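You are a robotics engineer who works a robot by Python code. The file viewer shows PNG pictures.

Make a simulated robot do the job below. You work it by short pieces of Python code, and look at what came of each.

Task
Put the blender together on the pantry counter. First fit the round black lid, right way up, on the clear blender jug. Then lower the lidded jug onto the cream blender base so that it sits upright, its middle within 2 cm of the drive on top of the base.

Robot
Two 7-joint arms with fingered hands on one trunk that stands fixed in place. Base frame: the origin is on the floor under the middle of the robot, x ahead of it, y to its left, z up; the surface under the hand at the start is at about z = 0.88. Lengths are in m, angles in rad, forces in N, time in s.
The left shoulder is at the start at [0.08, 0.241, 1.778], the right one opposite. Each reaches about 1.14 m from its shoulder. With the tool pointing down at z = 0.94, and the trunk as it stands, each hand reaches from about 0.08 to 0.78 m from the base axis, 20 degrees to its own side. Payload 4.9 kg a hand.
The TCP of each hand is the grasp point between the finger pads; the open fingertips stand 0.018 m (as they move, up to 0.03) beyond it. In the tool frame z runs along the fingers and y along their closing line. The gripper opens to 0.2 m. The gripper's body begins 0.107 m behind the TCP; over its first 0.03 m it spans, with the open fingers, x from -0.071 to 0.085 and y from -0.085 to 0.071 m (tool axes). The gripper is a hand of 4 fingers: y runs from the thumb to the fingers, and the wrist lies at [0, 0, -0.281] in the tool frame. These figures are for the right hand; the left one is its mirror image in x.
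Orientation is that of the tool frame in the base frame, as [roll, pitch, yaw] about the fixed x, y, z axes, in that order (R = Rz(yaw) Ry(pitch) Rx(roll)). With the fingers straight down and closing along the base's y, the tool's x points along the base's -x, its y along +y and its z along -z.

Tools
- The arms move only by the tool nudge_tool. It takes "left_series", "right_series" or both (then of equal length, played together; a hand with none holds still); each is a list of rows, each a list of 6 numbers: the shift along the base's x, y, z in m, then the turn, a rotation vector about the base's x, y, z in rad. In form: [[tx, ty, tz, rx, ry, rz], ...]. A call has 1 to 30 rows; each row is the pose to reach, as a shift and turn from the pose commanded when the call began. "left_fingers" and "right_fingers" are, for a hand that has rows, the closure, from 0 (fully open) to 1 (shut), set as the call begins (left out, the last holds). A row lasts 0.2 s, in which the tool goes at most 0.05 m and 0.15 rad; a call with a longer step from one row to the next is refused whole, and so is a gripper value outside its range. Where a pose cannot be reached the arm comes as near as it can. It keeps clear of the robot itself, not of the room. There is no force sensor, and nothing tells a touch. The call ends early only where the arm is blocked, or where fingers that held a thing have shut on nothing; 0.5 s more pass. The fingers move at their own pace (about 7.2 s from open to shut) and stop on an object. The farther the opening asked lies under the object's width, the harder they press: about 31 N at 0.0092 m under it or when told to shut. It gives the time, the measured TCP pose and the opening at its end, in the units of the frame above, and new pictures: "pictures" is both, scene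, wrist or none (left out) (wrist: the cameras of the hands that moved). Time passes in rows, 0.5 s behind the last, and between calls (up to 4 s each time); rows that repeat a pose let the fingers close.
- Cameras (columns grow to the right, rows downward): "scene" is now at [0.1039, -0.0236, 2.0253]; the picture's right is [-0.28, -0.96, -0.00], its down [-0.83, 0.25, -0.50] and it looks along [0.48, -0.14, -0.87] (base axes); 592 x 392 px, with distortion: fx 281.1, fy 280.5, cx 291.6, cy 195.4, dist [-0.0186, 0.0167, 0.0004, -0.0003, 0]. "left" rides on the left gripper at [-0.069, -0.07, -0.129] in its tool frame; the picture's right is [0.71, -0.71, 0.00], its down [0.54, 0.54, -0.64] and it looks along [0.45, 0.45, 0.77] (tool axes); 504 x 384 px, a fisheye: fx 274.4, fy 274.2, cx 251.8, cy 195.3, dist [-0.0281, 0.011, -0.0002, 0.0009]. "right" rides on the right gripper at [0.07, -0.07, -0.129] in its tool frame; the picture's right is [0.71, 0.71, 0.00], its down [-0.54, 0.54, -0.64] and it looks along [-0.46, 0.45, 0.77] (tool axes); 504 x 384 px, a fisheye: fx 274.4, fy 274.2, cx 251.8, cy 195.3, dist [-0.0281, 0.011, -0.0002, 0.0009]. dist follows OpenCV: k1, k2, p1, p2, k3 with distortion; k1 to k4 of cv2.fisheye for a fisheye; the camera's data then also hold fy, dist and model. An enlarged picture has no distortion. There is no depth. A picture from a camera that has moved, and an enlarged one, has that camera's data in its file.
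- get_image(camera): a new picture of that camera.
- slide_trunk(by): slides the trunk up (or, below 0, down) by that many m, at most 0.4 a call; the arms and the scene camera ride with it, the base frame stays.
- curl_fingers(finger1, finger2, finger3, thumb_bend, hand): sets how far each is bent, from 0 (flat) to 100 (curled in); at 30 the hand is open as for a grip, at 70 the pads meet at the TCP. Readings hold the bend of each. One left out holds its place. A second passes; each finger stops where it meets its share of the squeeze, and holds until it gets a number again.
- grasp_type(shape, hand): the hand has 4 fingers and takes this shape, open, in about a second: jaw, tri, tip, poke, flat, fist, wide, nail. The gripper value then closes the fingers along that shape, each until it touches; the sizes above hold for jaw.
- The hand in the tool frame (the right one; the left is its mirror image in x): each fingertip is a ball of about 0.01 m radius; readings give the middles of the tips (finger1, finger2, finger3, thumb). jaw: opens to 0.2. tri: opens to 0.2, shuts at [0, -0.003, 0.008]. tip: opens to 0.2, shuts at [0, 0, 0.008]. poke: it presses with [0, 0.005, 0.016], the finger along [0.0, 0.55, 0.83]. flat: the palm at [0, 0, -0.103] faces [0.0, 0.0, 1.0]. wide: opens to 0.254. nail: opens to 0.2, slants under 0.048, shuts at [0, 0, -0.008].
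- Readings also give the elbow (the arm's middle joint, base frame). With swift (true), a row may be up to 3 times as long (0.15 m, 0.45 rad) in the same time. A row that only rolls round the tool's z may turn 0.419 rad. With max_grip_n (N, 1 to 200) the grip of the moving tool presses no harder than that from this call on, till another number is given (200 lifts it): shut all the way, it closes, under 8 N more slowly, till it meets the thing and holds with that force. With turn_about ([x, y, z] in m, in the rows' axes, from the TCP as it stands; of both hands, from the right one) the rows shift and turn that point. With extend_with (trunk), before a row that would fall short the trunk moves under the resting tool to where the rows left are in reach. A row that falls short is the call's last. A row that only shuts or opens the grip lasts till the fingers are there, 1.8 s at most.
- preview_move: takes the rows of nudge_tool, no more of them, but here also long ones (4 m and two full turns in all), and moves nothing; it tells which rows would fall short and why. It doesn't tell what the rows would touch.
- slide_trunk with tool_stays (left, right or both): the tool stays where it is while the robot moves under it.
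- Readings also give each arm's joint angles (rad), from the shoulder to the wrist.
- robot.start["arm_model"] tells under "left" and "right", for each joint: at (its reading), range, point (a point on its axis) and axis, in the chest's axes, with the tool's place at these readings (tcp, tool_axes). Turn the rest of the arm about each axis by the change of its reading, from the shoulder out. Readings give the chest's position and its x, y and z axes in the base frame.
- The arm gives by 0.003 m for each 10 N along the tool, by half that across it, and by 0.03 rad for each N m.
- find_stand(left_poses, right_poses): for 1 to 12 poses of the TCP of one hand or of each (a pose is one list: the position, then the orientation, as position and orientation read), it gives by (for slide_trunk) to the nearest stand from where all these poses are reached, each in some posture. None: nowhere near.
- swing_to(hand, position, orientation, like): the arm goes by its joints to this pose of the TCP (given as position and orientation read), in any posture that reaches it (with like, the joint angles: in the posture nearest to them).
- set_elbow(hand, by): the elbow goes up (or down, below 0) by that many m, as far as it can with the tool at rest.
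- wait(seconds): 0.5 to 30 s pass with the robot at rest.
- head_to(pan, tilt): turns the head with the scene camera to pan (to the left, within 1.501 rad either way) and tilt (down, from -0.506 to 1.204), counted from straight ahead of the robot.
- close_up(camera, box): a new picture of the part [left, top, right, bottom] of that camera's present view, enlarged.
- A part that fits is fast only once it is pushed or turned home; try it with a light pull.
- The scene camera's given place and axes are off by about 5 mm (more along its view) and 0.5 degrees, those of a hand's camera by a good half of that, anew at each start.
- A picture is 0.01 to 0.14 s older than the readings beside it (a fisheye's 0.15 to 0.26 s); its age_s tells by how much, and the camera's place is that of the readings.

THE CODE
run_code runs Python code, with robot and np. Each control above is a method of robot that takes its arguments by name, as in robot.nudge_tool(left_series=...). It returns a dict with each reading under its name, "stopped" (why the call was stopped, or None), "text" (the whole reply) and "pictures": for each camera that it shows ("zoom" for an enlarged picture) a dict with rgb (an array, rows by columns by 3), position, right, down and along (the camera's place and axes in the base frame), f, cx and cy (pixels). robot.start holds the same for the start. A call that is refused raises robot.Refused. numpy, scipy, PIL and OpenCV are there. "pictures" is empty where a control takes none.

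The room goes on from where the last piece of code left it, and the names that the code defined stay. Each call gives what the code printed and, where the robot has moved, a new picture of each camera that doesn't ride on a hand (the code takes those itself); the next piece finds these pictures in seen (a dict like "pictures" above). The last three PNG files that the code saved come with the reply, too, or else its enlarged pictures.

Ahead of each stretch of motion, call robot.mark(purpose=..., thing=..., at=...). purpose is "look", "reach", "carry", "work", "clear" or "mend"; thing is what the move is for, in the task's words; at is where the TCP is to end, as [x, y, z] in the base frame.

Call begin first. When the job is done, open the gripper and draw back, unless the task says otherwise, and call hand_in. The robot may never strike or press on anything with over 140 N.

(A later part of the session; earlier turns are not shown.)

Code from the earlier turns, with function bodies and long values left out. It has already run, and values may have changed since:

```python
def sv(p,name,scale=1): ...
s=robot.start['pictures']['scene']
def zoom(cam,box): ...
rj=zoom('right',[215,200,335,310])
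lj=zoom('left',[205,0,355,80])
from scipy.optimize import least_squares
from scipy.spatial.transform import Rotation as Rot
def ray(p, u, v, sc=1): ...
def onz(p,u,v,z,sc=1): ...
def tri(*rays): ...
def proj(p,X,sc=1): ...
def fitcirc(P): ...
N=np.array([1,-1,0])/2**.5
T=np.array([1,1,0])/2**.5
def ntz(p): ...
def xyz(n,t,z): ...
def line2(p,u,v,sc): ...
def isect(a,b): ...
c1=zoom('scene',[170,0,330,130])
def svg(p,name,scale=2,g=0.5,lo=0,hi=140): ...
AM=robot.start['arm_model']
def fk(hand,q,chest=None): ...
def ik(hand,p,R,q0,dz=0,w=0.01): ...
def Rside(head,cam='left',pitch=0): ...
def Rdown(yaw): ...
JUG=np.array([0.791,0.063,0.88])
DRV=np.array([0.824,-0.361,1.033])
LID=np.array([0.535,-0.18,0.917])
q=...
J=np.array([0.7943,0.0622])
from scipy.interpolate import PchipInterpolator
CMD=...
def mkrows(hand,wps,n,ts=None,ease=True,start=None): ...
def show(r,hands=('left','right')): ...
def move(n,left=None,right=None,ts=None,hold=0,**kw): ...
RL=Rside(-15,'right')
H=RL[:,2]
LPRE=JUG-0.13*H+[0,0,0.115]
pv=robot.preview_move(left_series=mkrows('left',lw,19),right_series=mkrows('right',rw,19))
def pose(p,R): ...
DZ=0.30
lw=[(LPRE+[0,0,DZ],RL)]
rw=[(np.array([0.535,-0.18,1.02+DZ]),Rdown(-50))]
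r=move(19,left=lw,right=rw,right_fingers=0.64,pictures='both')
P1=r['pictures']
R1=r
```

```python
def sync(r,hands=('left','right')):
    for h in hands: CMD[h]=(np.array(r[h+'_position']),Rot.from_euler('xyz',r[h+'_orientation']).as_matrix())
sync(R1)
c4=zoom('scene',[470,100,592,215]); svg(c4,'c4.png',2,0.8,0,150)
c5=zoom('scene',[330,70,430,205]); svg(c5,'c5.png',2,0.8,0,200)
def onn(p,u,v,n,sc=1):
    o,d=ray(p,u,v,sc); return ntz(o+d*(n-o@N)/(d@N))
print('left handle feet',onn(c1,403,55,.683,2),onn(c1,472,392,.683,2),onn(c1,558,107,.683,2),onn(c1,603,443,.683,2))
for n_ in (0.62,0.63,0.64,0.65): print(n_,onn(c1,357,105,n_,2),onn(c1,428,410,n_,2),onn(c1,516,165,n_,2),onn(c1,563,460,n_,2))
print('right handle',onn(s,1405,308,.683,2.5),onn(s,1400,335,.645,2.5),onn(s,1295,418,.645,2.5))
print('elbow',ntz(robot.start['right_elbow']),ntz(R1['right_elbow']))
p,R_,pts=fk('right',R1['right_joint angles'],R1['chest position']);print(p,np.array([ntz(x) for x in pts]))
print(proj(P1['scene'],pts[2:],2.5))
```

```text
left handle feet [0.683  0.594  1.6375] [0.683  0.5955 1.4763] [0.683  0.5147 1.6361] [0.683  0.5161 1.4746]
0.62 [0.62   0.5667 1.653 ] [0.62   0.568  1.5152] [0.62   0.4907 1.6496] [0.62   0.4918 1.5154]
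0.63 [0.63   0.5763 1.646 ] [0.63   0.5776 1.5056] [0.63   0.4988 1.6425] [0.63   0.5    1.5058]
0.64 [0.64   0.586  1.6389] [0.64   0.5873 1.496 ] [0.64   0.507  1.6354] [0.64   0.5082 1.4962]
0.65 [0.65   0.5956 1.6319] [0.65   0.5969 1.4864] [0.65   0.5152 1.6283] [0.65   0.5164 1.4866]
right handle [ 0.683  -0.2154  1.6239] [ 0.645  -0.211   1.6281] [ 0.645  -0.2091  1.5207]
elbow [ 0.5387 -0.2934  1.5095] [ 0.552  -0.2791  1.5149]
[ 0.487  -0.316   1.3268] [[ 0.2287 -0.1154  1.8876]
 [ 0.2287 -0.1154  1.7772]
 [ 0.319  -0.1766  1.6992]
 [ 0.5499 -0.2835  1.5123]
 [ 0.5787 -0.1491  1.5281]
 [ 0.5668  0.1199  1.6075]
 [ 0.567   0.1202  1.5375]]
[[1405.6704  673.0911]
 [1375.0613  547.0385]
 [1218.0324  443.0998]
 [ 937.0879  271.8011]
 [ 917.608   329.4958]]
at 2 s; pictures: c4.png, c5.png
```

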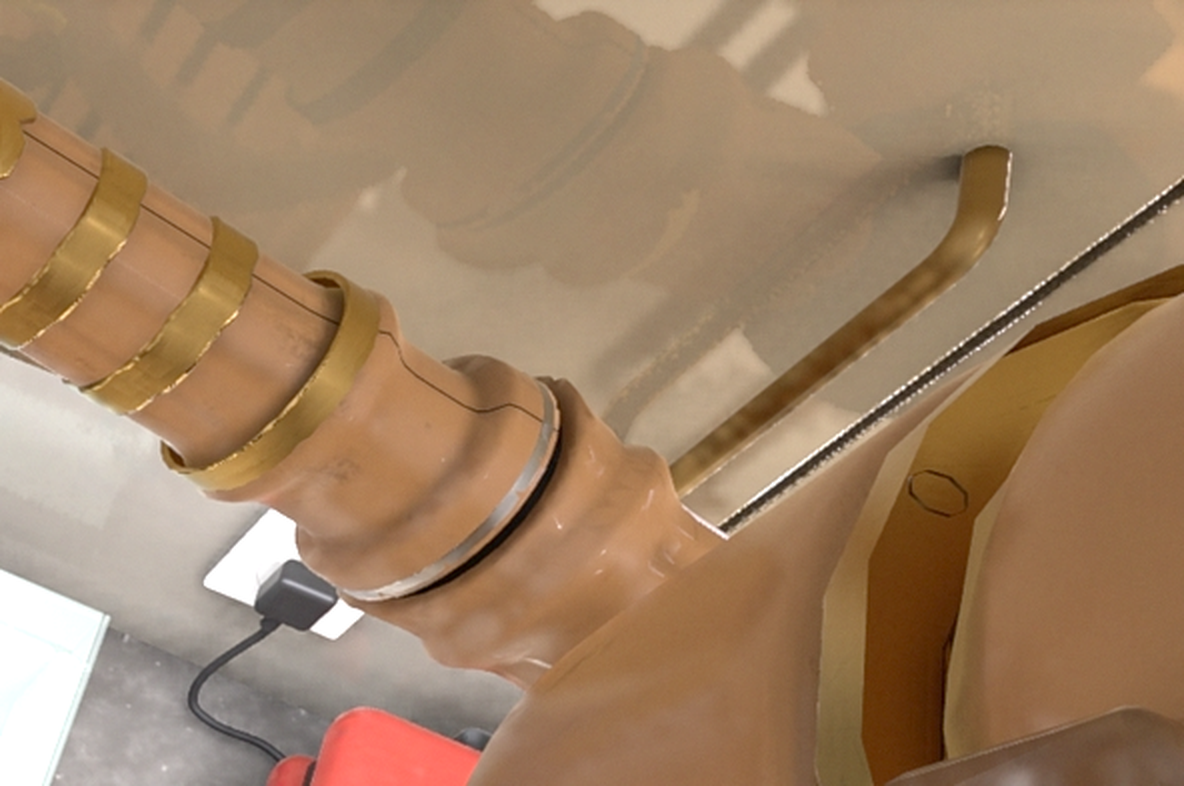

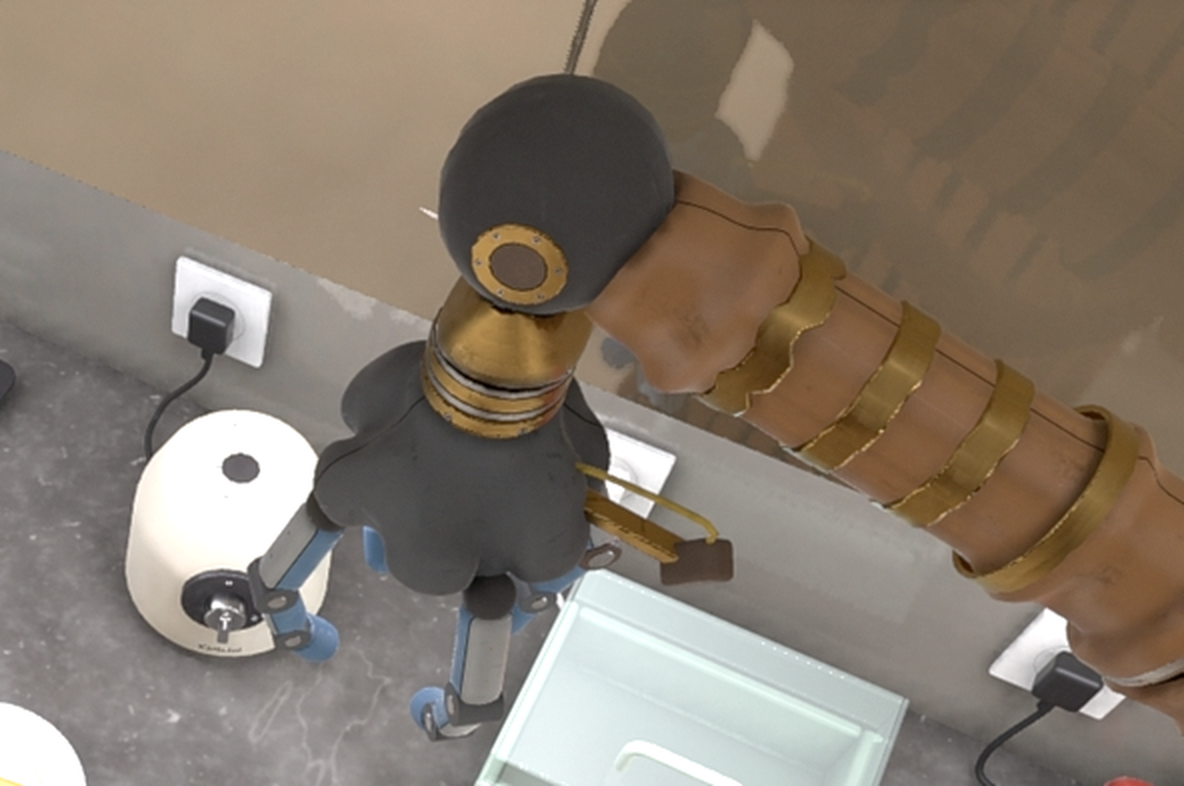

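```python
def jac_step(hand,q,p,R,ch):
    for _ in range(8):
        a,B,_p=fk(hand,q,ch);e=np.r_[p-a,Rot.from_matrix(R@B.T).as_rotvec()]
        if np.linalg.norm(e)<1e-5:break
        Jm=np.zeros((6,7))
        for i in range(7):
            d=np.zeros(7);d[i]=1e-5;a2,B2,_p=fk(hand,q+d,ch);Jm[:,i]=np.r_[a2-a,Rot.from_matrix(B2@B.T).as_rotvec()]/1e-5
        q=q+Jm.T@np.linalg.solve(Jm@Jm.T+1e-5*np.eye(6),e)
    return q
def sim(hand,q,rows,ch,start=None,every=3):
    p0,R0=start or CMD[hand];q=np.array(q,float)
    for i,rw_ in enumerate(rows):
        q=jac_step(hand,q,p0+rw_[:3],Rot.from_rotvec(rw_[3:]).as_matrix()@R0,ch)
        if i%every==every-1 or i==len(rows)-1:
            pts=fk(hand,q,ch)[2];print(i,q.round(2),'elbow xyz',pts[3].round(3),'ntz',ntz(pts[3]).round(3),'fore',ntz(pts[4]).round(3),'wr',ntz(pts[5]).round(3))
    return q
ch=np.array(R1['chest position'])
for h in('left','right'):
    st=(np.array(robot.start[h+'_position']),Rot.from_euler('xyz',robot.start[h+'_orientation']).as_matrix())
    sim(h,robot.start[h+'_joint angles'],mkrows(h,[CMD[h]],4,start=st),ch,st,9);print('  real',R1[h+'_joint angles'])
def ik_el(hand,p,R,q0,ch,idx,val):
    def f(q):
        a,B,pts=fk(hand,q,ch);return np.r_[a-p,0.3*Rot.from_matrix(B@R.T).as_rotvec(),0.3*(pts[3][idx]-val)]
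    return least_squares(f,q0).x
q=ik_el('right',*CMD['right'],R1['right_joint angles'],ch,2,1.41);print(q)
sim('right',q,mkrows('right',rw,12),ch)
print('left min norm');sim('left',R1['left_joint angles'],mkrows('left',lw,18),ch)
ql=ik_el('left',*lw[0],[0.07,-0.28,-0.29,1.77,0.5,0.08,0.2],ch,1,0.34);print(ql,fk('left',ql,ch)[2][3])
ql2=ik_el('left',*lw[0],[1.0,0.3,-1.3,1.77,-0.5,-0.08,1.2],ch,1,0.34);print(ql2,fk('left',ql2,ch)[2][3])
```

```text
3 [-0.88  0.86  1.18  1.66 -0.79 -1.73  0.99] elbow xyz [ 0.333 -0.007  1.498] ntz [0.24  0.231 1.498] fore [0.308 0.35  1.518] wr [0.384 0.602 1.615]
  real [-0.892, 0.857, 1.18, 1.682, -0.787, -1.744, 0.984]
3 [ 1.37  0.91 -1.67  2.23  0.97 -1.89 -0.66] elbow xyz [ 0.19  -0.577  1.498] ntz [ 0.542 -0.274  1.498] fore [ 0.576 -0.141  1.517] wr [0.574 0.125 1.606]
  real [1.381, 0.949, -1.705, 2.253, 0.993, -1.854, -0.62]
[ 1.3781  0.6003 -1.4988  2.2288  0.7327 -2.1365 -0.8945]
2 [ 1.3   0.56 -1.46  2.22  0.69 -2.16 -0.74] elbow xyz [ 0.185 -0.463  1.4  ] ntz [ 0.458 -0.197  1.4  ] fore [ 0.511 -0.078  1.447] wr [0.561 0.149 1.605]
5 [ 1.15  0.5  -1.37  2.19  0.62 -2.2  -0.48] elbow xyz [ 0.208 -0.427  1.388] ntz [ 0.449 -0.155  1.388] fore [ 0.497 -0.035  1.438] wr [0.54  0.188 1.603]
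8 [ 0.98  0.46 -1.28  2.15  0.56 -2.21 -0.21] elbow xyz [ 0.23  -0.394  1.382] ntz [ 0.442 -0.116  1.382] fore [0.483 0.006 1.433] wr [0.518 0.227 1.602]
11 [ 0.87  0.45 -1.22  2.12  0.54 -2.22 -0.04] elbow xyz [ 0.243 -0.377  1.381] ntz [ 0.439 -0.094  1.381] fore [0.476 0.029 1.432] wr [0.506 0.251 1.601]
left min norm
2 [-1.    0.76  1.21  1.79 -0.68 -1.64  0.95] elbow xyz [ 0.285 -0.007  1.462] ntz [0.207 0.196 1.462] fore [0.276 0.313 1.487] wr [0.357 0.558 1.599]
5 [-1.23  0.55  1.31  1.97 -0.47 -1.45  0.94] elbow xyz [0.2   0.024 1.401] ntz [0.124 0.158 1.401] fore [0.203 0.268 1.431] wr [0.311 0.494 1.558]
8 [-1.81  0.16  1.65  2.07 -0.26 -1.15  1.14] elbow xyz [0.104 0.161 1.336] ntz [-0.04   0.187  1.336] fore [0.067 0.271 1.361] wr [0.254 0.435 1.49 ]
11 [-2.38  0.32  2.32  2.05 -0.06 -0.63  0.77] elbow xyz [0.019 0.139 1.344] ntz [-0.085  0.112  1.344] fore [0.017 0.205 1.338] wr [0.205 0.402 1.409]
14 [-2.81  0.32  2.72  1.95  0.37 -0.26  0.35] elbow xyz [-0.012  0.189  1.341] ntz [-0.142  0.125  1.341] fore [-0.037  0.21   1.312] wr [0.173 0.395 1.338]
17 [-3.51  0.3   3.25  1.87  0.72  0.    0.09] elbow xyz [-0.004  0.276  1.338] ntz [-0.198  0.192  1.338] fore [-0.084  0.259  1.296] wr [0.159 0.399 1.295]
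[-0.8759 -0.3466  0.4546  1.8651  1.6148  0.1814 -0.6781] [0.0193 0.34   1.344 ]
[-0.876  -0.3466  0.4547  1.8648 -1.5279 -0.1815  2.4646] [0.0193 0.34   1.344 ]
at 2 s; pictures: none, as the robot has not moved
```

```python
def sim6(hand,q,rows,ch,start=None,every=2,lim=1.85):
    p0,R0=start or CMD[hand];q=np.array(q,float)
    for i,rw_ in enumerate(rows):
        p=p0+rw_[:3];R=Rot.from_rotvec(rw_[3:]).as_matrix()@R0
        q=jac_step(hand,q,p,R,ch)
        if abs(q[5])>lim:
            def f(x):
                a,B,pts=fk(hand,x,ch);return np.r_[a-p,0.3*Rot.from_matrix(B@R.T).as_rotvec(),0.1*(abs(x[5])-lim)]
            q=least_squares(f,q).x
        if i%every==every-1 or i==len(rows)-1:
            pts=fk(hand,q,ch)[2];print(i,q.round(2),'elbow ntz',ntz(pts[3]).round(3),'fore',ntz(pts[4]).round(3),'wr',ntz(pts[5]).round(3))
    return q
rw=[(xyz(0.525,0.14,1.26),Rdown(-16)),(xyz(0.505,0.225,1.14),Rdown(-35)),(np.array([0.535,-0.18,1.02]),Rdown(-50))]
qr=sim6('right',R1['right_joint angles'],mkrows('right',rw,12),ch)
print(robot.preview_move(right_series=mkrows('right',rw,12))['text'])
q0=np.array(R1['left_joint angles'])
for DZ in (0.24,):
  lw=[(LPRE+[0,0,DZ],RL)]
  for seed,y in (([0.07,-0.28,-0.29,1.77,0.3,0.3,0.3],0.24),([0.07,-0.28,-0.29,1.77,0.3,0.3,0.3],0.28),([1.5,0.5,-1.9,1.77,-1.2,-0.5,1.5],0.45),([1.5,0.5,-1.9,1.77,1.2,0.5,-0.5],0.45)):
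    q1=ik_el('left',*lw[0],seed,ch,1,y);print('END',q1,fk('left',q1,ch)[2][3])
    for u in (.2,.4,.6,.8):
        a,B,pts=fk('left',q0+(q1-q0)*u,ch);print('   ',ntz(a).round(3),'wr',ntz(pts[5]).round(3),'el',pts[3].round(3))
  up=np.array([0,0,DZ])
  rows=mkrows('left',lw,6,ease=False)
  for p,R in [(JUG+[0,0,.105]+up,RL),(JUG+[0,0,.28]+up,RL),(DRV+[0,0,.13]+up,Rside(-38,'right')),(DRV+[0,0,.10]+up,Rside(-38,'right'))]:
      rows+=mkrows('left',[(p,R)],1)
  pv=robot.preview_move(left_series=rows);print(pv['text'],pv.keys())
```

```text
1 [ 1.39  0.92 -1.75  2.25  0.95 -1.84 -0.58] elbow ntz [ 0.541 -0.282  1.501] fore [ 0.569 -0.147  1.514] wr [0.555 0.123 1.59 ]
3 [ 1.4   0.86 -1.83  2.24  0.86 -1.82 -0.48] elbow ntz [ 0.523 -0.273  1.477] fore [ 0.547 -0.137  1.483] wr [0.531 0.134 1.553]
5 [ 1.32  0.73 -1.88  2.09  0.71 -1.77 -0.32] elbow ntz [ 0.498 -0.229  1.436] fore [ 0.52  -0.093  1.431] wr [0.51  0.183 1.485]
7 [ 1.22  0.6  -1.85  1.86  0.57 -1.66 -0.17] elbow ntz [ 0.465 -0.182  1.401] fore [ 0.493 -0.049  1.378] wr [0.505 0.231 1.403]
9 [ 1.18  0.52 -1.83  1.69  0.5  -1.55 -0.1 ] elbow ntz [ 0.44  -0.16   1.383] fore [ 0.474 -0.032  1.345] wr [0.505 0.247 1.339]
11 [ 1.16  0.47 -1.81  1.59  0.46 -1.48 -0.06] elbow ntz [ 0.426 -0.149  1.375] fore [ 0.463 -0.025  1.326] wr [0.506 0.251 1.301]
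every row is in reach
right fingertips at the last pose, as now bent (base frame): [[0.501, -0.14, 1.013], [0.566, -0.146, 1.013], [0.561, -0.211, 1.013], [0.493, -0.207, 1.013]]
END [-0.0698 -0.2757 -0.1036  1.6998 -0.5763  0.1696  1.3266] [-0.0019  0.24    1.3357]
    [0.372 0.795 1.368] wr [0.349 0.617 1.583] el [0.314 0.074 1.431]
    [0.368 0.856 1.387] wr [0.316 0.611 1.514] el [0.268 0.15  1.379]
    [0.388 0.827 1.359] wr [0.273 0.578 1.42 ] el [0.194 0.209 1.344]
    [0.406 0.715 1.292] wr [0.217 0.509 1.319] el [0.1   0.24  1.329]
END [-0.4402 -0.2784  0.1567  1.6998  0.1898  0.1475  0.6404] [0.0074 0.28   1.336 ]
    [0.428 0.749 1.346] wr [0.361 0.595 1.572] el [0.301 0.06  1.43 ]
    [0.46  0.777 1.346] wr [0.337 0.577 1.501] el [0.253 0.128 1.378]
    [0.48  0.734 1.321] wr [0.298 0.541 1.413] el [0.185 0.191 1.343]
    [0.464 0.644 1.276] wr [0.238 0.483 1.319] el [0.101 0.243 1.329]
END [ 1.4854  0.5656 -2.3677  1.6999 -1.5559 -0.6446  2.8252] [0.1275 0.45   1.3838]
    [0.355 0.86  1.594] wr [0.373 0.634 1.761] el [0.404 0.116 1.492]
    [0.345 0.898 1.763] wr [0.383 0.62  1.752] el [0.412 0.248 1.474]
    [0.407 0.85  1.729] wr [0.367 0.601 1.605] el [0.356 0.363 1.445]
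    [0.443 0.749 1.502] wr [0.282 0.544 1.4  ] el [0.253 0.435 1.412]
END [ 1.4855  0.5656 -2.3678  1.7002  1.5859  0.6444 -0.3168] [0.1275 0.45   1.3838]
    [0.532 0.829 1.636] wr [0.373 0.634 1.761] el [0.404 0.116 1.492]
    [0.623 0.765 1.764] wr [0.383 0.62  1.752] el [0.412 0.248 1.474]
    [0.64  0.649 1.651] wr [0.367 0.601 1.605] el [0.356 0.363 1.445]
    [0.553 0.588 1.455] wr [0.282 0.544 1.4  ] el [0.253 0.435 1.412]
every row is in reach
left fingertips at the last pose, as now bent (base frame): [[0.778, -0.425, 1.452], [0.874, -0.302, 1.453], [0.874, -0.302, 1.298], [0.778, -0.424, 1.297]] dict_keys(['stopped', 'text', 'every row is in reach', 'left fingertips at the last pose, as now bent (base frame)', 'pictures'])
at 2 s; pictures: scene
```

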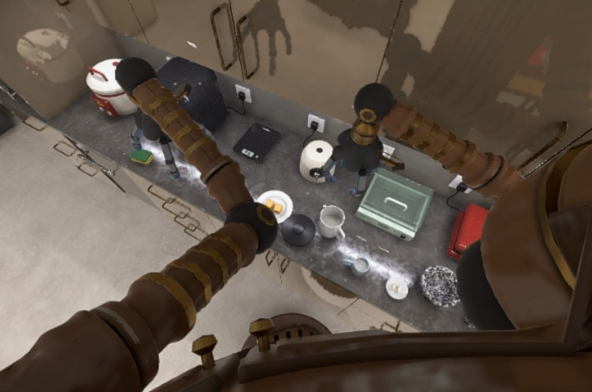

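```python
def play(left=None,right=None,**kw):
    a={}
    if left is not None:a['left_series']=left
    if right is not None:a['right_series']=right
    r=robot.nudge_tool(**a,**kw)
    for h,rows in(('left',left),('right',right)):
        if rows is not None:
            p0,R0=CMD[h];CMD[h]=(p0+np.array(rows[-1][:3]),Rot.from_rotvec(rows[-1][3:]).as_matrix()@R0)
    if r['stopped']: print('STOPPED',r['stopped']);sync(r)
    return r
DZ=0.25
lw=[(LPRE+[0,0,DZ],RL)]
rw=[(xyz(0.505,0.135,1.255),Rdown(-14)),(xyz(0.498,0.215,1.13),Rdown(-34)),(np.array([0.535,-0.18,1.02]),Rdown(-50))]
rr=mkrows('right',rw,17,ts=[0.2,0.58,1]);lr=mkrows('left',lw,17)
pv=robot.preview_move(left_series=lr,right_series=rr);print(pv['text'])
assert 'every row' in pv['text']
robot.mark(purpose='reach',thing='round black lid',at=[0.535,-0.18,0.93])
r=play(lr,rr,pictures='both');show(r)
P2=r['pictures'];R2=r
sv(P2['scene'],'s.png',2.5);sv(P2['right'],'r.png',2);sv(P2['left'],'l.png',2)
```

```text
every row is in reach
left fingertips at the last pose, as now bent (base frame): [[0.648, 0.022, 1.324], [0.689, 0.172, 1.325], [0.689, 0.173, 1.17], [0.648, 0.023, 1.169]]
right fingertips at the last pose, as now bent (base frame): [[0.501, -0.14, 1.013], [0.566, -0.146, 1.013], [0.561, -0.211, 1.013], [0.493, -0.207, 1.013]]
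STOPPED stopped in row 1 (right hand): the arm was blocked; the commanded pose is now the measured one
t 2.8 stopped stopped in row 1 (right hand): the arm was blocked; the commanded pose is now the measured one
left position [0.7471, 0.1665, 1.3433]
left orientation [3.077, 0.189, 3.034]
left grip_width 0.1999
left bend [30.0, 30.0, 30.0, 30.0]
left fingertips [[-0.1106, 0.0, 0.0087], [0.0011, 0.1103, 0.0087], [0.1094, 0.0005, 0.0076], [-0.0004, -0.1097, 0.0076]]
left joint angles [-0.895, 0.853, 1.182, 1.691, -0.785, -1.747, 0.979]
left elbow [0.3265, -0.0039, 1.4972]
right position [0.4893, -0.3143, 1.3258]
right orientation [-3.141, 0.003, 3.019]
right grip_width 0.0717
right bend [56.0, 56.0, 56.0, 56.0]
right fingertips [[0.0451, 0.0001, 0.008], [-0.0003, 0.0451, 0.0079], [-0.0448, 0.0002, 0.0084], [0.0013, -0.0465, 0.0081]]
right joint angles [1.381, 0.949, -1.709, 2.26, 0.991, -1.857, -0.613]
right elbow [0.1885, -0.5864, 1.5144]
chest [0.0053, -0.0051, 1.7766]
at 3 s; pictures: scene, s.png, r.png, l.png
```

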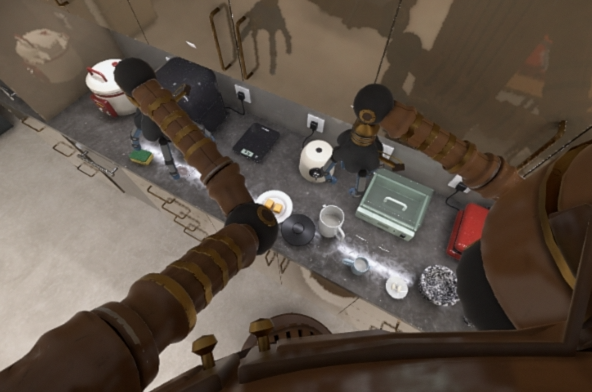

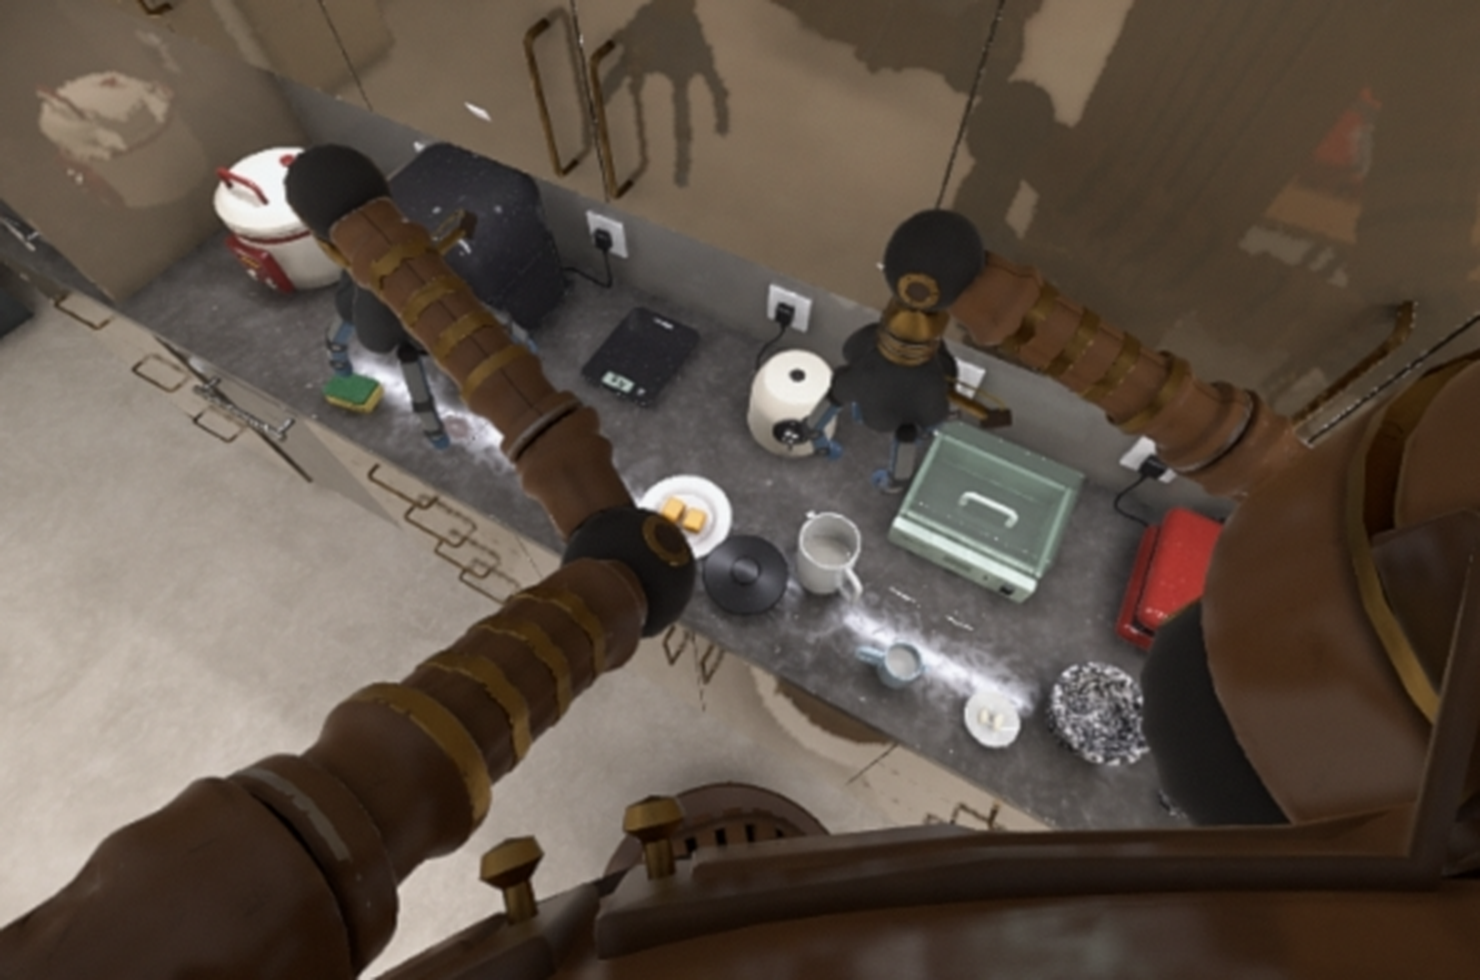

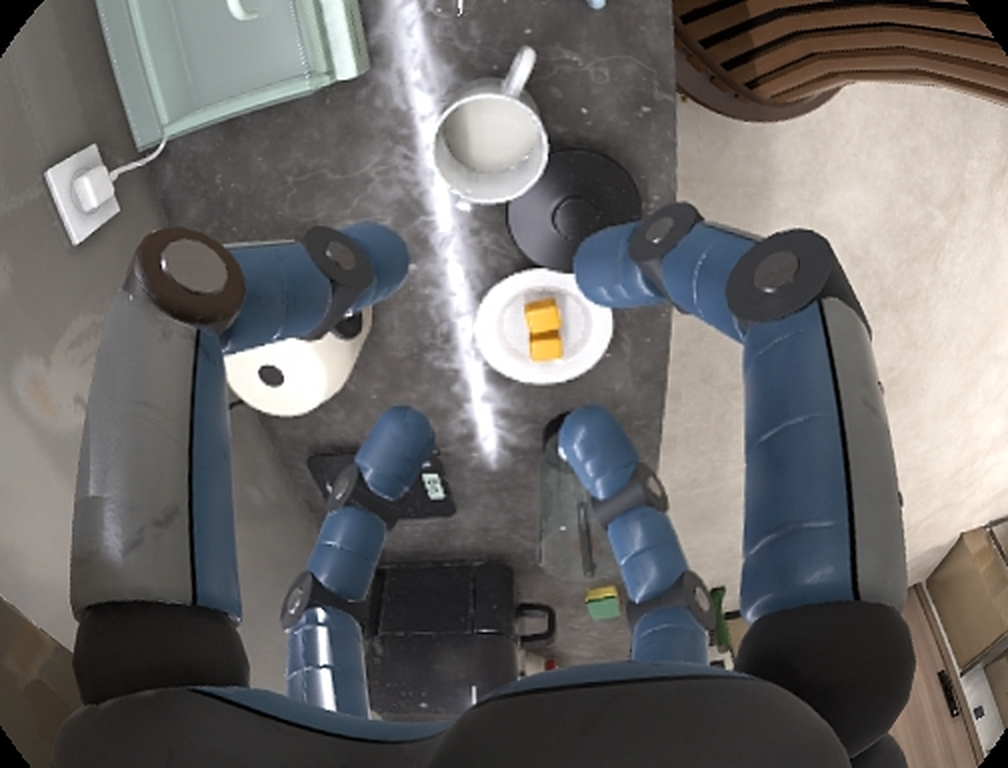

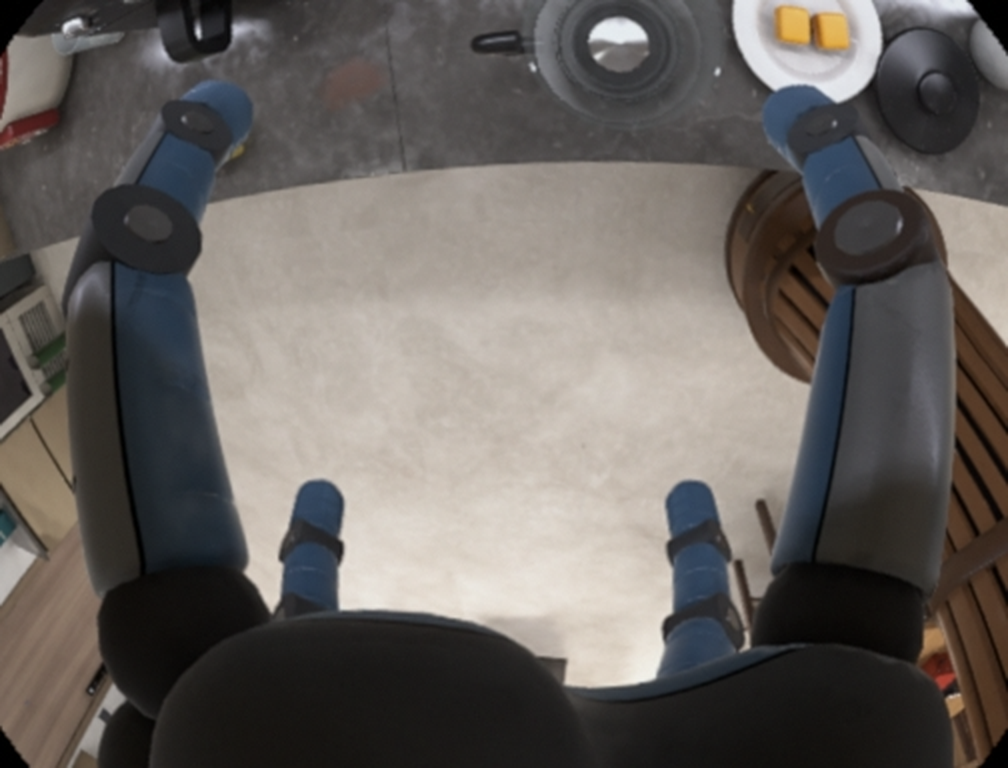

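```python
print(R2['text'])
g=robot.get_image(camera='scene');print(g['text'],{k:v for k,v in g['pictures']['scene'].items() if k!='rgb'})
print({k:v for k,v in c4.items() if k!='rgb'})
print({k:v for k,v in P1['scene'].items() if k!='rgb'})
c6=zoom('scene',[485,135,555,195]); svg(c6,'c6.png',2,0.9,20,130)
c7=zoom('scene',[380,30,592,200]); svg(c7,'c7.png',2,0.9,40,110)
```

```text
t: 2.8
left_position: [0.7471, 0.1665, 1.3433]
left_orientation: [3.077, 0.189, 3.034]
left_grip_width: 0.1999
left_shape: jaw
left_bend: [30.0, 30.0, 30.0, 30.0]
left_fingertips: [[-0.1106, 0.0, 0.0087], [0.0011, 0.1103, 0.0087], [0.1094, 0.0005, 0.0076], [-0.0004, -0.1097, 0.0076]]
left_joint angles: [-0.895, 0.853, 1.182, 1.691, -0.785, -1.747, 0.979]
left_elbow: [0.3265, -0.0039, 1.4972]
right_position: [0.4893, -0.3143, 1.3258]
right_orientation: [-3.141, 0.003, 3.019]
right_grip_width: 0.0717
right_shape: jaw
right_bend: [56.0, 56.0, 56.0, 56.0]
right_fingertips: [[0.0451, 0.0001, 0.008], [-0.0003, 0.0451, 0.0079], [-0.0448, 0.0002, 0.0084], [0.0013, -0.0465, 0.0081]]
right_joint angles: [1.381, 0.949, -1.709, 2.26, 0.991, -1.857, -0.613]
right_elbow: [0.1885, -0.5864, 1.5144]
left joints allow a turn about the tool's z of: [5.585, -2.269]
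right joints allow a turn about the tool's z of: [3.665, -2.618]
trunk travel left (down, up): [-0.796, 0.044]
chest position: [0.0053, -0.0051, 1.7766]
chest axes: [[1.0, 0.0001, -0.0031], [-0.0001, 1.0, 0.0019], [0.0031, -0.0019, 1.0]]
head pan, tilt: [-0.288, 1.047]
stopped in row 1 (right hand): the arm was blocked; the commanded pose is now the measured one
taken {'position': array([ 0.1018, -0.0233,  2.0249]), 'right': array([-0.2834, -0.959 , -0.001 ]), 'down': array([-0.8322,  0.2465, -0.4966]), 'along': array([ 0.4765, -0.14  , -0.868 ]), 'f': 281.1, 'cx': 291.6, 'cy': 195.4, 'fy': 280.5, 'dist': array([-0.0186,  0.0167,  0.0004, -0.0003,  0.    ]), 'model': 'radial', 'age_s': 0.042}
{'position': array([ 0.1053, -0.0253,  2.0246]), 'right': array([-0.2812, -0.9597, -0.0015]), 'down': array([-0.8335,  0.2449, -0.4953]), 'along': array([ 0.4757, -0.138 , -0.8687]), 'f': 951.7, 'cx': -431.8, 'cy': 325.7, 'age_s': 0.053}
{'position': array([ 0.1053, -0.0253,  2.0246]), 'right': array([-0.2812, -0.9597, -0.0015]), 'down': array([-0.8335,  0.2449, -0.4953]), 'along': array([ 0.4757, -0.138 , -0.8687]), 'f': 281.1, 'cx': 291.6, 'cy': 195.4, 'fy': 280.5, 'dist': array([-0.0186,  0.0167,  0.0004, -0.0003,  0.    ]), 'model': 'radial', 'age_s': 0.053}
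at 3 s; pictures: c6.png, c7.png
```

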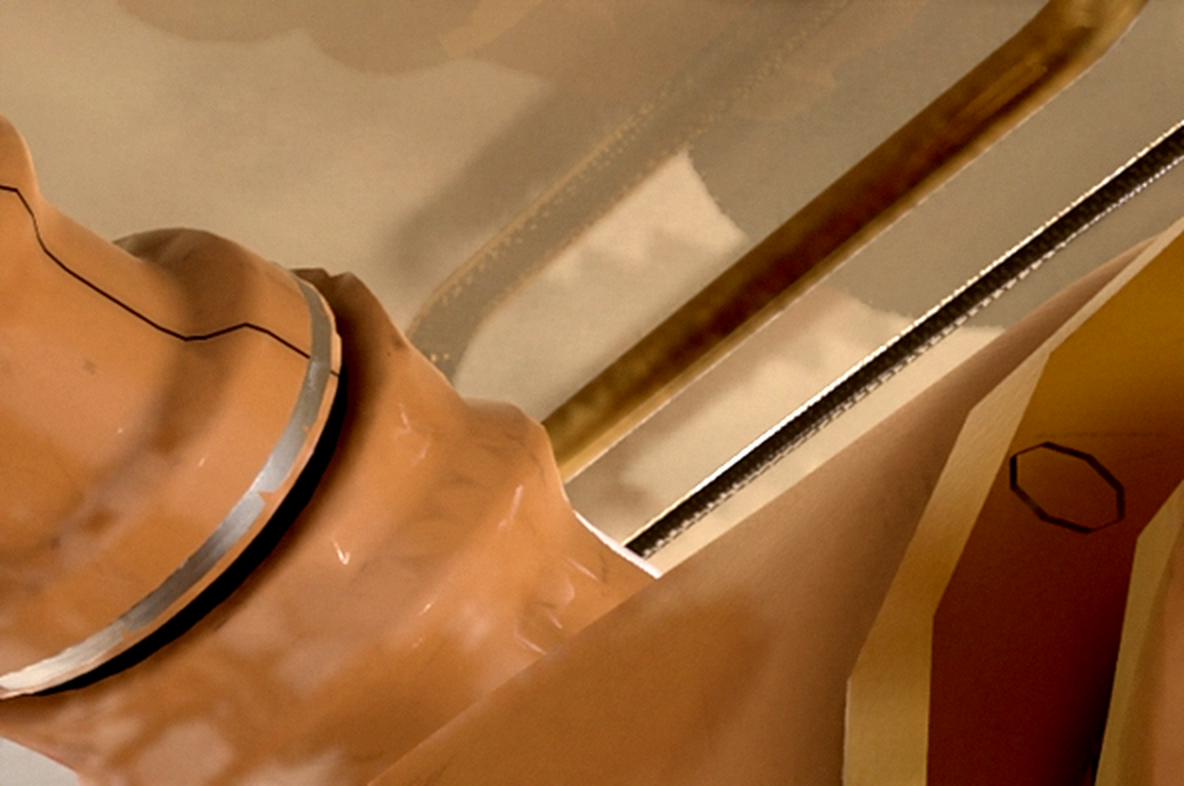

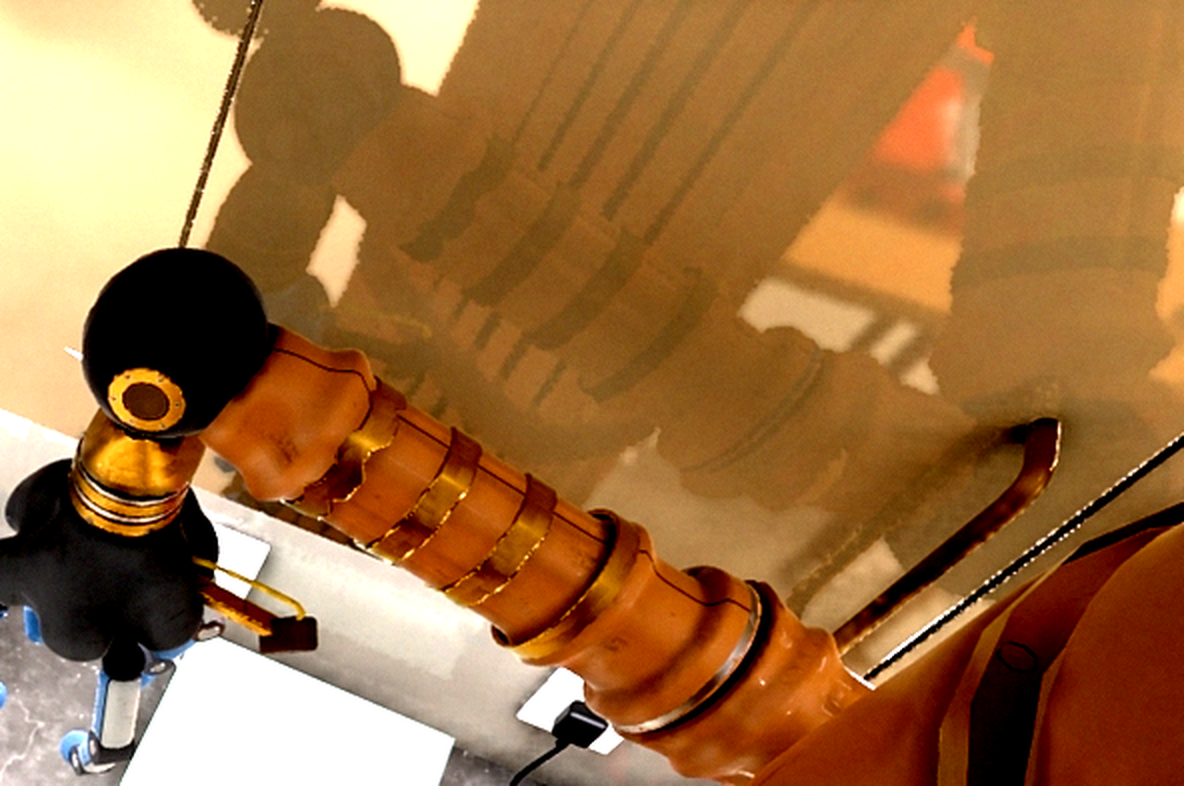

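```python
p,R_,pts=fk('right',R2['right_joint angles'],R2['chest position']);print(np.array([ntz(x) for x in pts]))
print(proj(c7,pts[3:6],2))
print('ring',ntz(onz(c7,690,655,1.528,2)),'mirror',ntz(onz(c7,755,410,1.528,2)))
print('wrist',ntz(onz(c7,176,343,1.607,2)),'mirror',ntz(onz(c7,317,95,1.607,2)))
a=ray(c7,755,583,2);b=ray(c7,612,725,2);print('ring radius',np.sin(np.arccos(a[1]@b[1])/2)*np.linalg.norm(pts[4]-a[0]))
for n_ in (0.66,0.67,0.68,0.69):
    f=onn(c7,1045,425,n_,2);o,d=ray(c7,950,548,2);h=ntz(o+d*(f[1]-o@T)/(d@T));o,d=ray(c7,840,642,2);h2=ntz(o+d*(f[1]-o@T)/(d@T));print(n_,f,h,h2)
ch=np.array(R2['chest position'])
for z in (1.5,1.48,1.46):
    q=ik_el('right',p,R_,R2['right_joint angles'],ch,2,z);pp=fk('right',q,ch)[2];print(q,ntz(pp[3]),ntz(pp[4]))
```

```text
[[ 0.2265 -0.1163  1.8871]
 [ 0.2265 -0.1163  1.7767]
 [ 0.3168 -0.1775  1.6987]
 [ 0.5476 -0.2844  1.5117]
 [ 0.5754 -0.1498  1.5276]
 [ 0.5613  0.119   1.6073]
 [ 0.5617  0.1192  1.5373]]
[[981.1694 867.7972]
 [693.7295 678.9316]
 [175.0322 367.9827]]
ring [ 0.5882 -0.1458  1.528 ] mirror [ 0.7675 -0.1484  1.528 ]
wrist [0.5771 0.1242 1.607 ] mirror [0.7899 0.1237 1.607 ]
ring radius 0.04163475007133287
0.66 [ 0.66   -0.2061  1.6411] [ 0.631  -0.2061  1.5949] [ 0.6289 -0.2061  1.5285]
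0.67 [ 0.67   -0.2106  1.6343] [ 0.6405 -0.2106  1.5873] [ 0.6384 -0.2106  1.5198]
0.68 [ 0.68   -0.2152  1.6276] [ 0.65   -0.2152  1.5798] [ 0.6478 -0.2152  1.5111]
0.69 [ 0.69   -0.2198  1.6209] [ 0.6595 -0.2198  1.5723] [ 0.6573 -0.2198  1.5025]
[ 1.3866  0.9146 -1.6929  2.26    0.9702 -1.8878 -0.6346] [ 0.5394 -0.2811  1.5   ] [ 0.5696 -0.1475  1.5194]
[ 1.3951  0.8536 -1.6639  2.26    0.9311 -1.9412 -0.6751] [ 0.5243 -0.274   1.48  ] [ 0.5589 -0.1425  1.5052]
[ 1.4019  0.7892 -1.6323  2.26    0.8864 -1.9957 -0.7211] [ 0.5079 -0.2651  1.46  ] [ 0.5473 -0.1361  1.4911]
at 3 s; pictures: none, as the robot has not moved
```

```python
robot.mark(purpose='mend',thing='round black lid',at=[float(x) for x in CMD['right'][0]])
r=robot.set_elbow(hand='right',by=-0.05);print(r['text']);R3=r
```

```text
t: 3.9
left_position: [0.7489, 0.1685, 1.3413]
left_orientation: [3.078, 0.188, 3.035]
left_grip_width: 0.1999
left_shape: jaw
left_bend: [30.0, 30.0, 30.0, 30.0]
left_fingertips: [[-0.1106, 0.0, 0.0087], [0.0011, 0.1103, 0.0087], [0.1094, 0.0005, 0.0076], [-0.0004, -0.1097, 0.0076]]
left_joint angles: [-0.892, 0.853, 1.182, 1.689, -0.785, -1.747, 0.979]
left_elbow: [0.3276, -0.0054, 1.4957]
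right_position: [0.4914, -0.3134, 1.3254]
right_orientation: [3.141, 0.001, 3.019]
right_grip_width: 0.0717
right_shape: jaw
right_bend: [56.0, 56.0, 56.0, 56.0]
right_fingertips: [[0.0456, -0.0007, 0.0082], [-0.0003, 0.0463, 0.0077], [-0.0459, -0.0003, 0.0075], [0.0013, -0.0465, 0.0081]]
right_joint angles: [1.396, 0.792, -1.63, 2.255, 0.888, -1.991, -0.721]
right_elbow: [0.1761, -0.5487, 1.4636]
trunk travel left (down, up): [-0.796, 0.044]
chest position: [0.0072, -0.0031, 1.7781]
chest axes: [[1.0, 0.0, -0.0041], [0.0, 1.0, 0.0019], [0.0041, -0.0019, 1.0]]
head pan, tilt: [-0.288, 1.047]
at 4 s; pictures: scene
```

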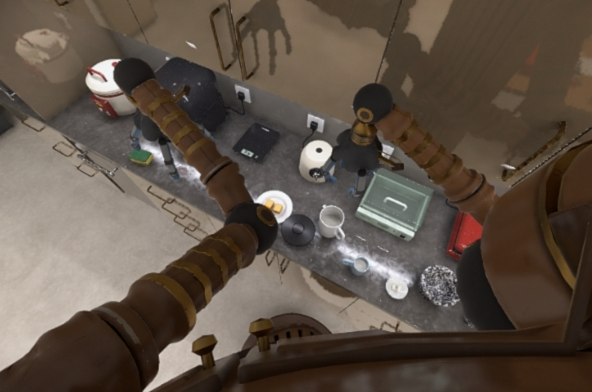

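```python
rr=mkrows('right',rw,17,ts=[0.2,0.58,1]);lr=mkrows('left',lw,17)
pv=robot.preview_move(left_series=lr,right_series=rr);print(pv['text'])
assert 'every row' in pv['text']
robot.mark(purpose='reach',thing='round black lid',at=[0.535,-0.18,0.93])
r=play(lr,rr,pictures='both');show(r)
P4=r['pictures'];R4=r
sv(P4['scene'],'s.png',2.5);sv(P4['right'],'r.png',2);sv(P4['left'],'l.png',2)
```

```text
every row is in reach
left fingertips at the last pose, as now bent (base frame): [[0.653, 0.023, 1.323], [0.693, 0.173, 1.322], [0.693, 0.173, 1.167], [0.653, 0.023, 1.167]]
right fingertips at the last pose, as now bent (base frame): [[0.506, -0.143, 1.013], [0.571, -0.149, 1.013], [0.566, -0.214, 1.013], [0.501, -0.208, 1.013]]
t 8.8 stopped None
left position [0.6651, 0.0979, 1.2428]
left orientation [1.57, 0.786, 1.307]
left grip_width 0.1999
left bend [30.0, 30.0, 30.0, 30.0]
left fingertips [[-0.1106, 0.0, 0.0087], [0.0011, 0.1103, 0.0087], [0.1094, 0.0005, 0.0076], [-0.0004, -0.1097, 0.0076]]
left joint angles [-1.817, 0.637, 2.37, 1.731, 1.41, -0.829, -1.194]
left elbow [0.0488, 0.0001, 1.4011]
right position [0.5332, -0.1789, 1.02]
right orientation [-3.14, -0.003, 2.272]
right grip_width 0.0717
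right bend [56.0, 56.0, 56.0, 56.0]
right fingertips [[0.0456, -0.0007, 0.0082], [-0.0003, 0.0463, 0.0077], [-0.0459, -0.0003, 0.0075], [0.0013, -0.0465, 0.0081]]
right joint angles [1.155, 0.501, -1.834, 1.6, 0.485, -1.473, -0.038]
right elbow [0.1995, -0.4118, 1.3799]
chest [0.005, -0.003, 1.7769]
at 9 s; pictures: scene, s.png, r.png, l.png
```

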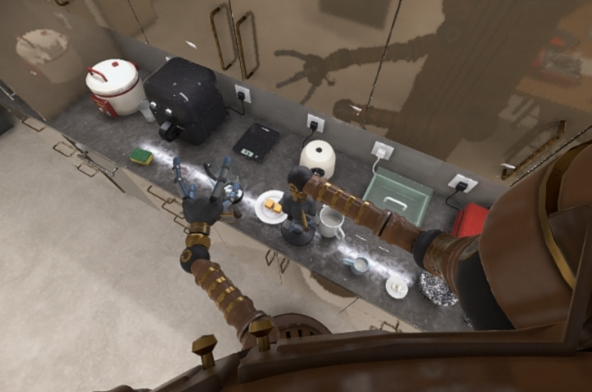

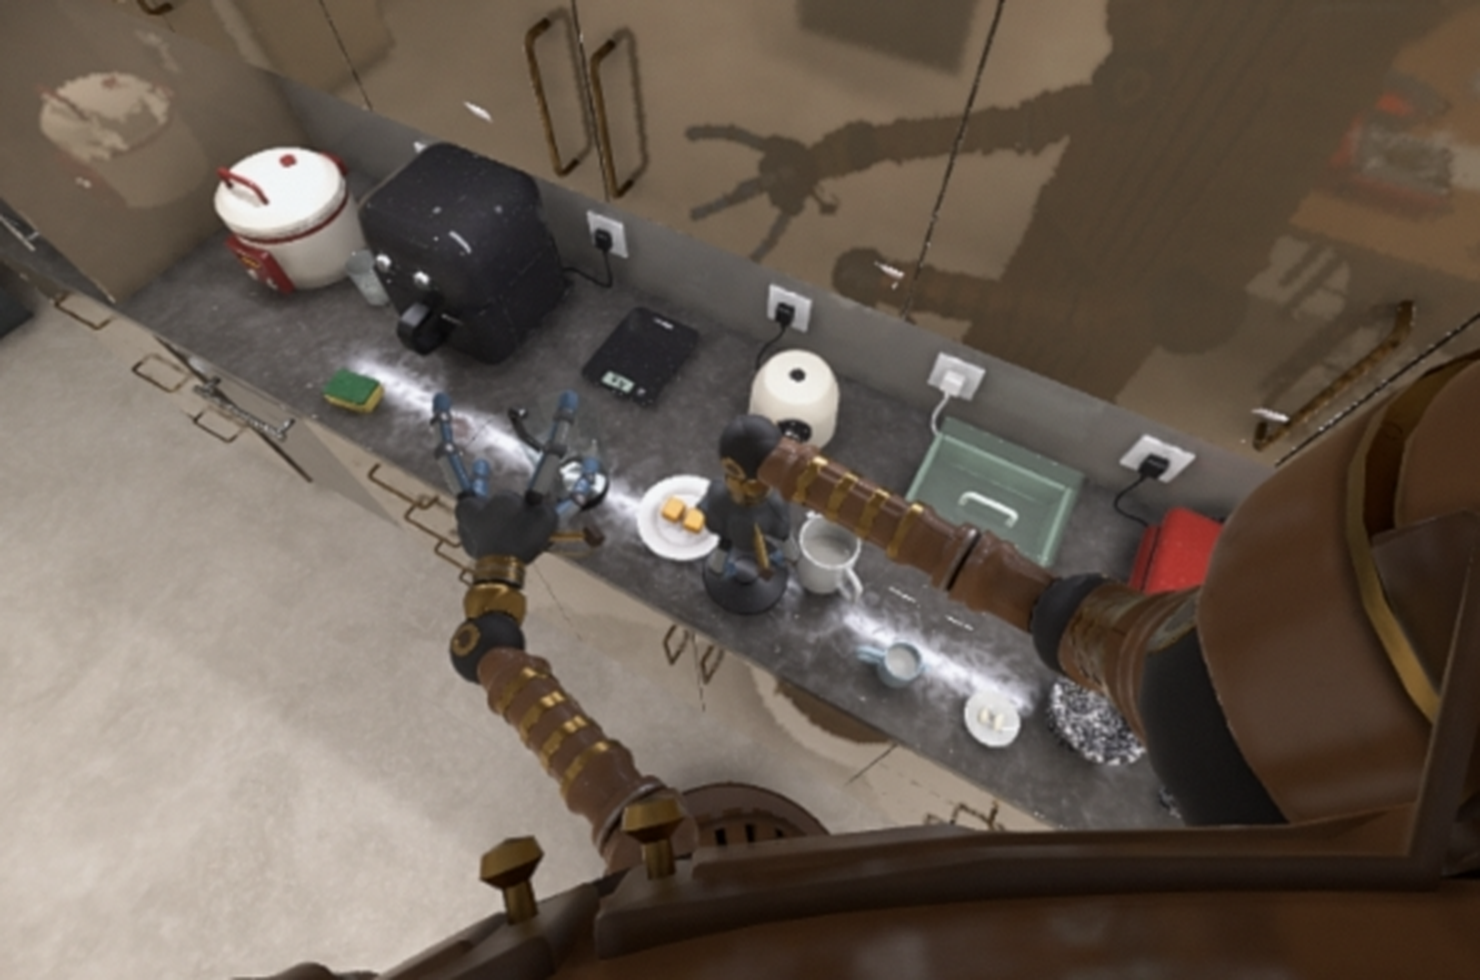

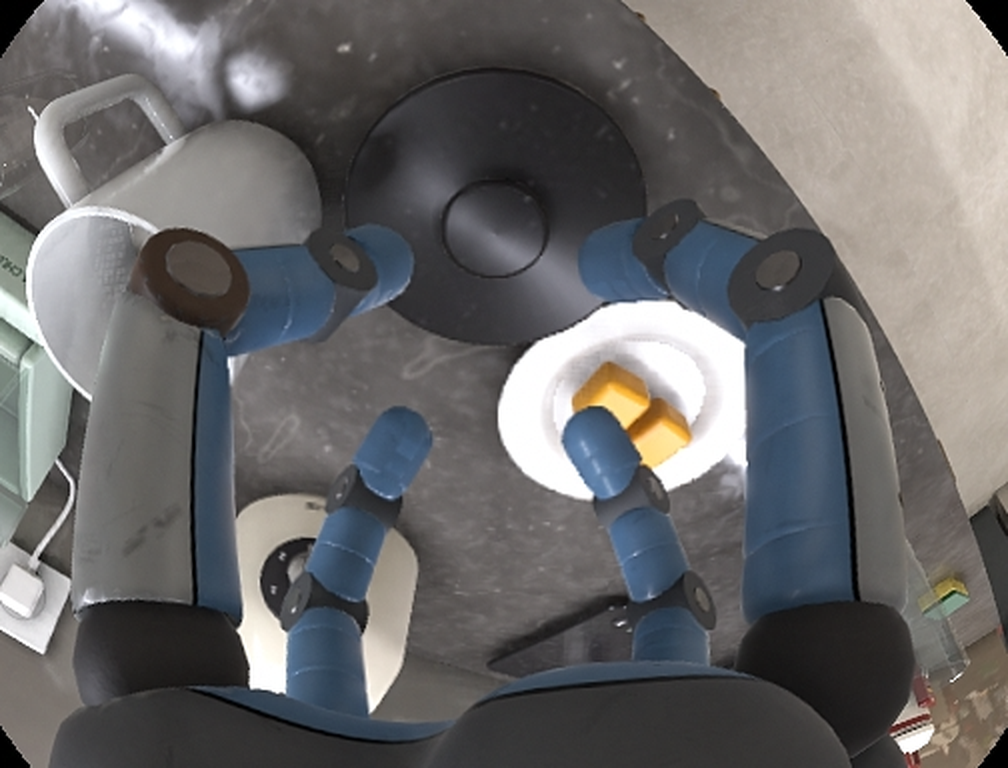

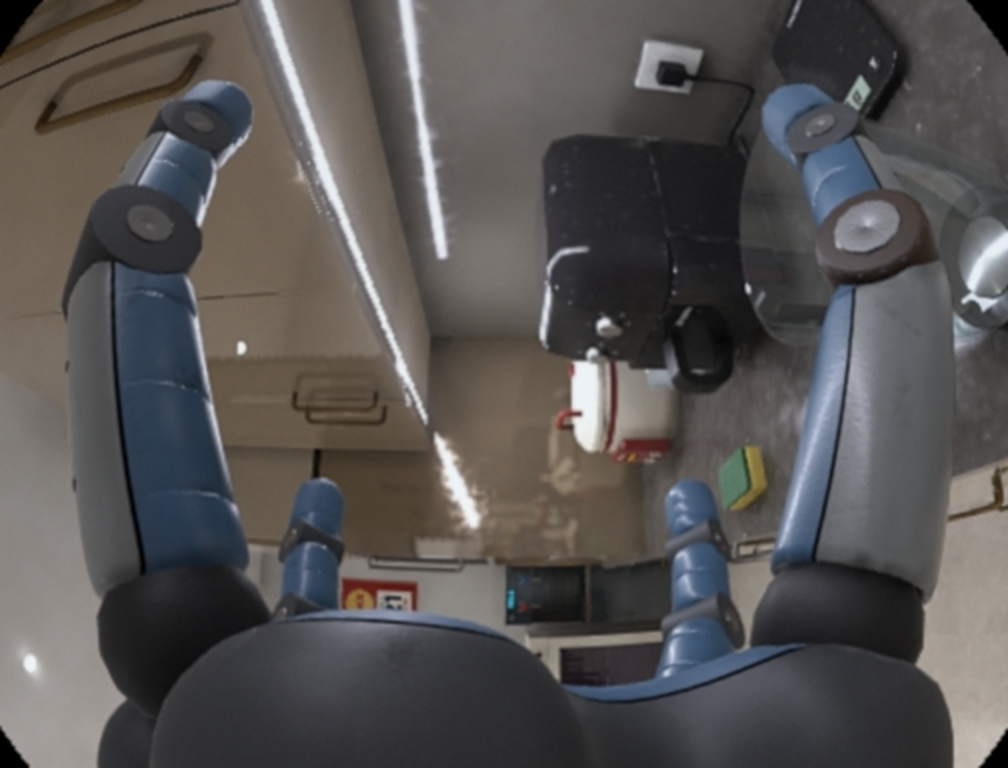

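```python
r4k=zoom('right',[165,22,335,182]); svg(r4k,'r4k.png',2,0.8,10,150)
print({k:v for k,v in r4k.items() if k!='rgb'});print(P4['right']['position'])
s4j=zoom('scene',[170,150,270,225]); sv(s4j,'s4j.png',2)
s4h=zoom('scene',[270,195,330,250]); svg(s4h,'s4h.png',2,0.8,0,180)
```

```text
{'position': array([ 0.4369, -0.1711,  1.1491]), 'right': array([ 0.0847,  0.9964, -0.0018]), 'down': array([ 0.765 , -0.0639,  0.6409]), 'along': array([ 0.6385, -0.0556, -0.7677]), 'f': 663.8, 'cx': 257.6, 'cy': 525.4, 'age_s': 0.219}
[ 0.4369 -0.1711  1.1491]
at 9 s; pictures: r4k.png, s4j.png, s4h.png
```

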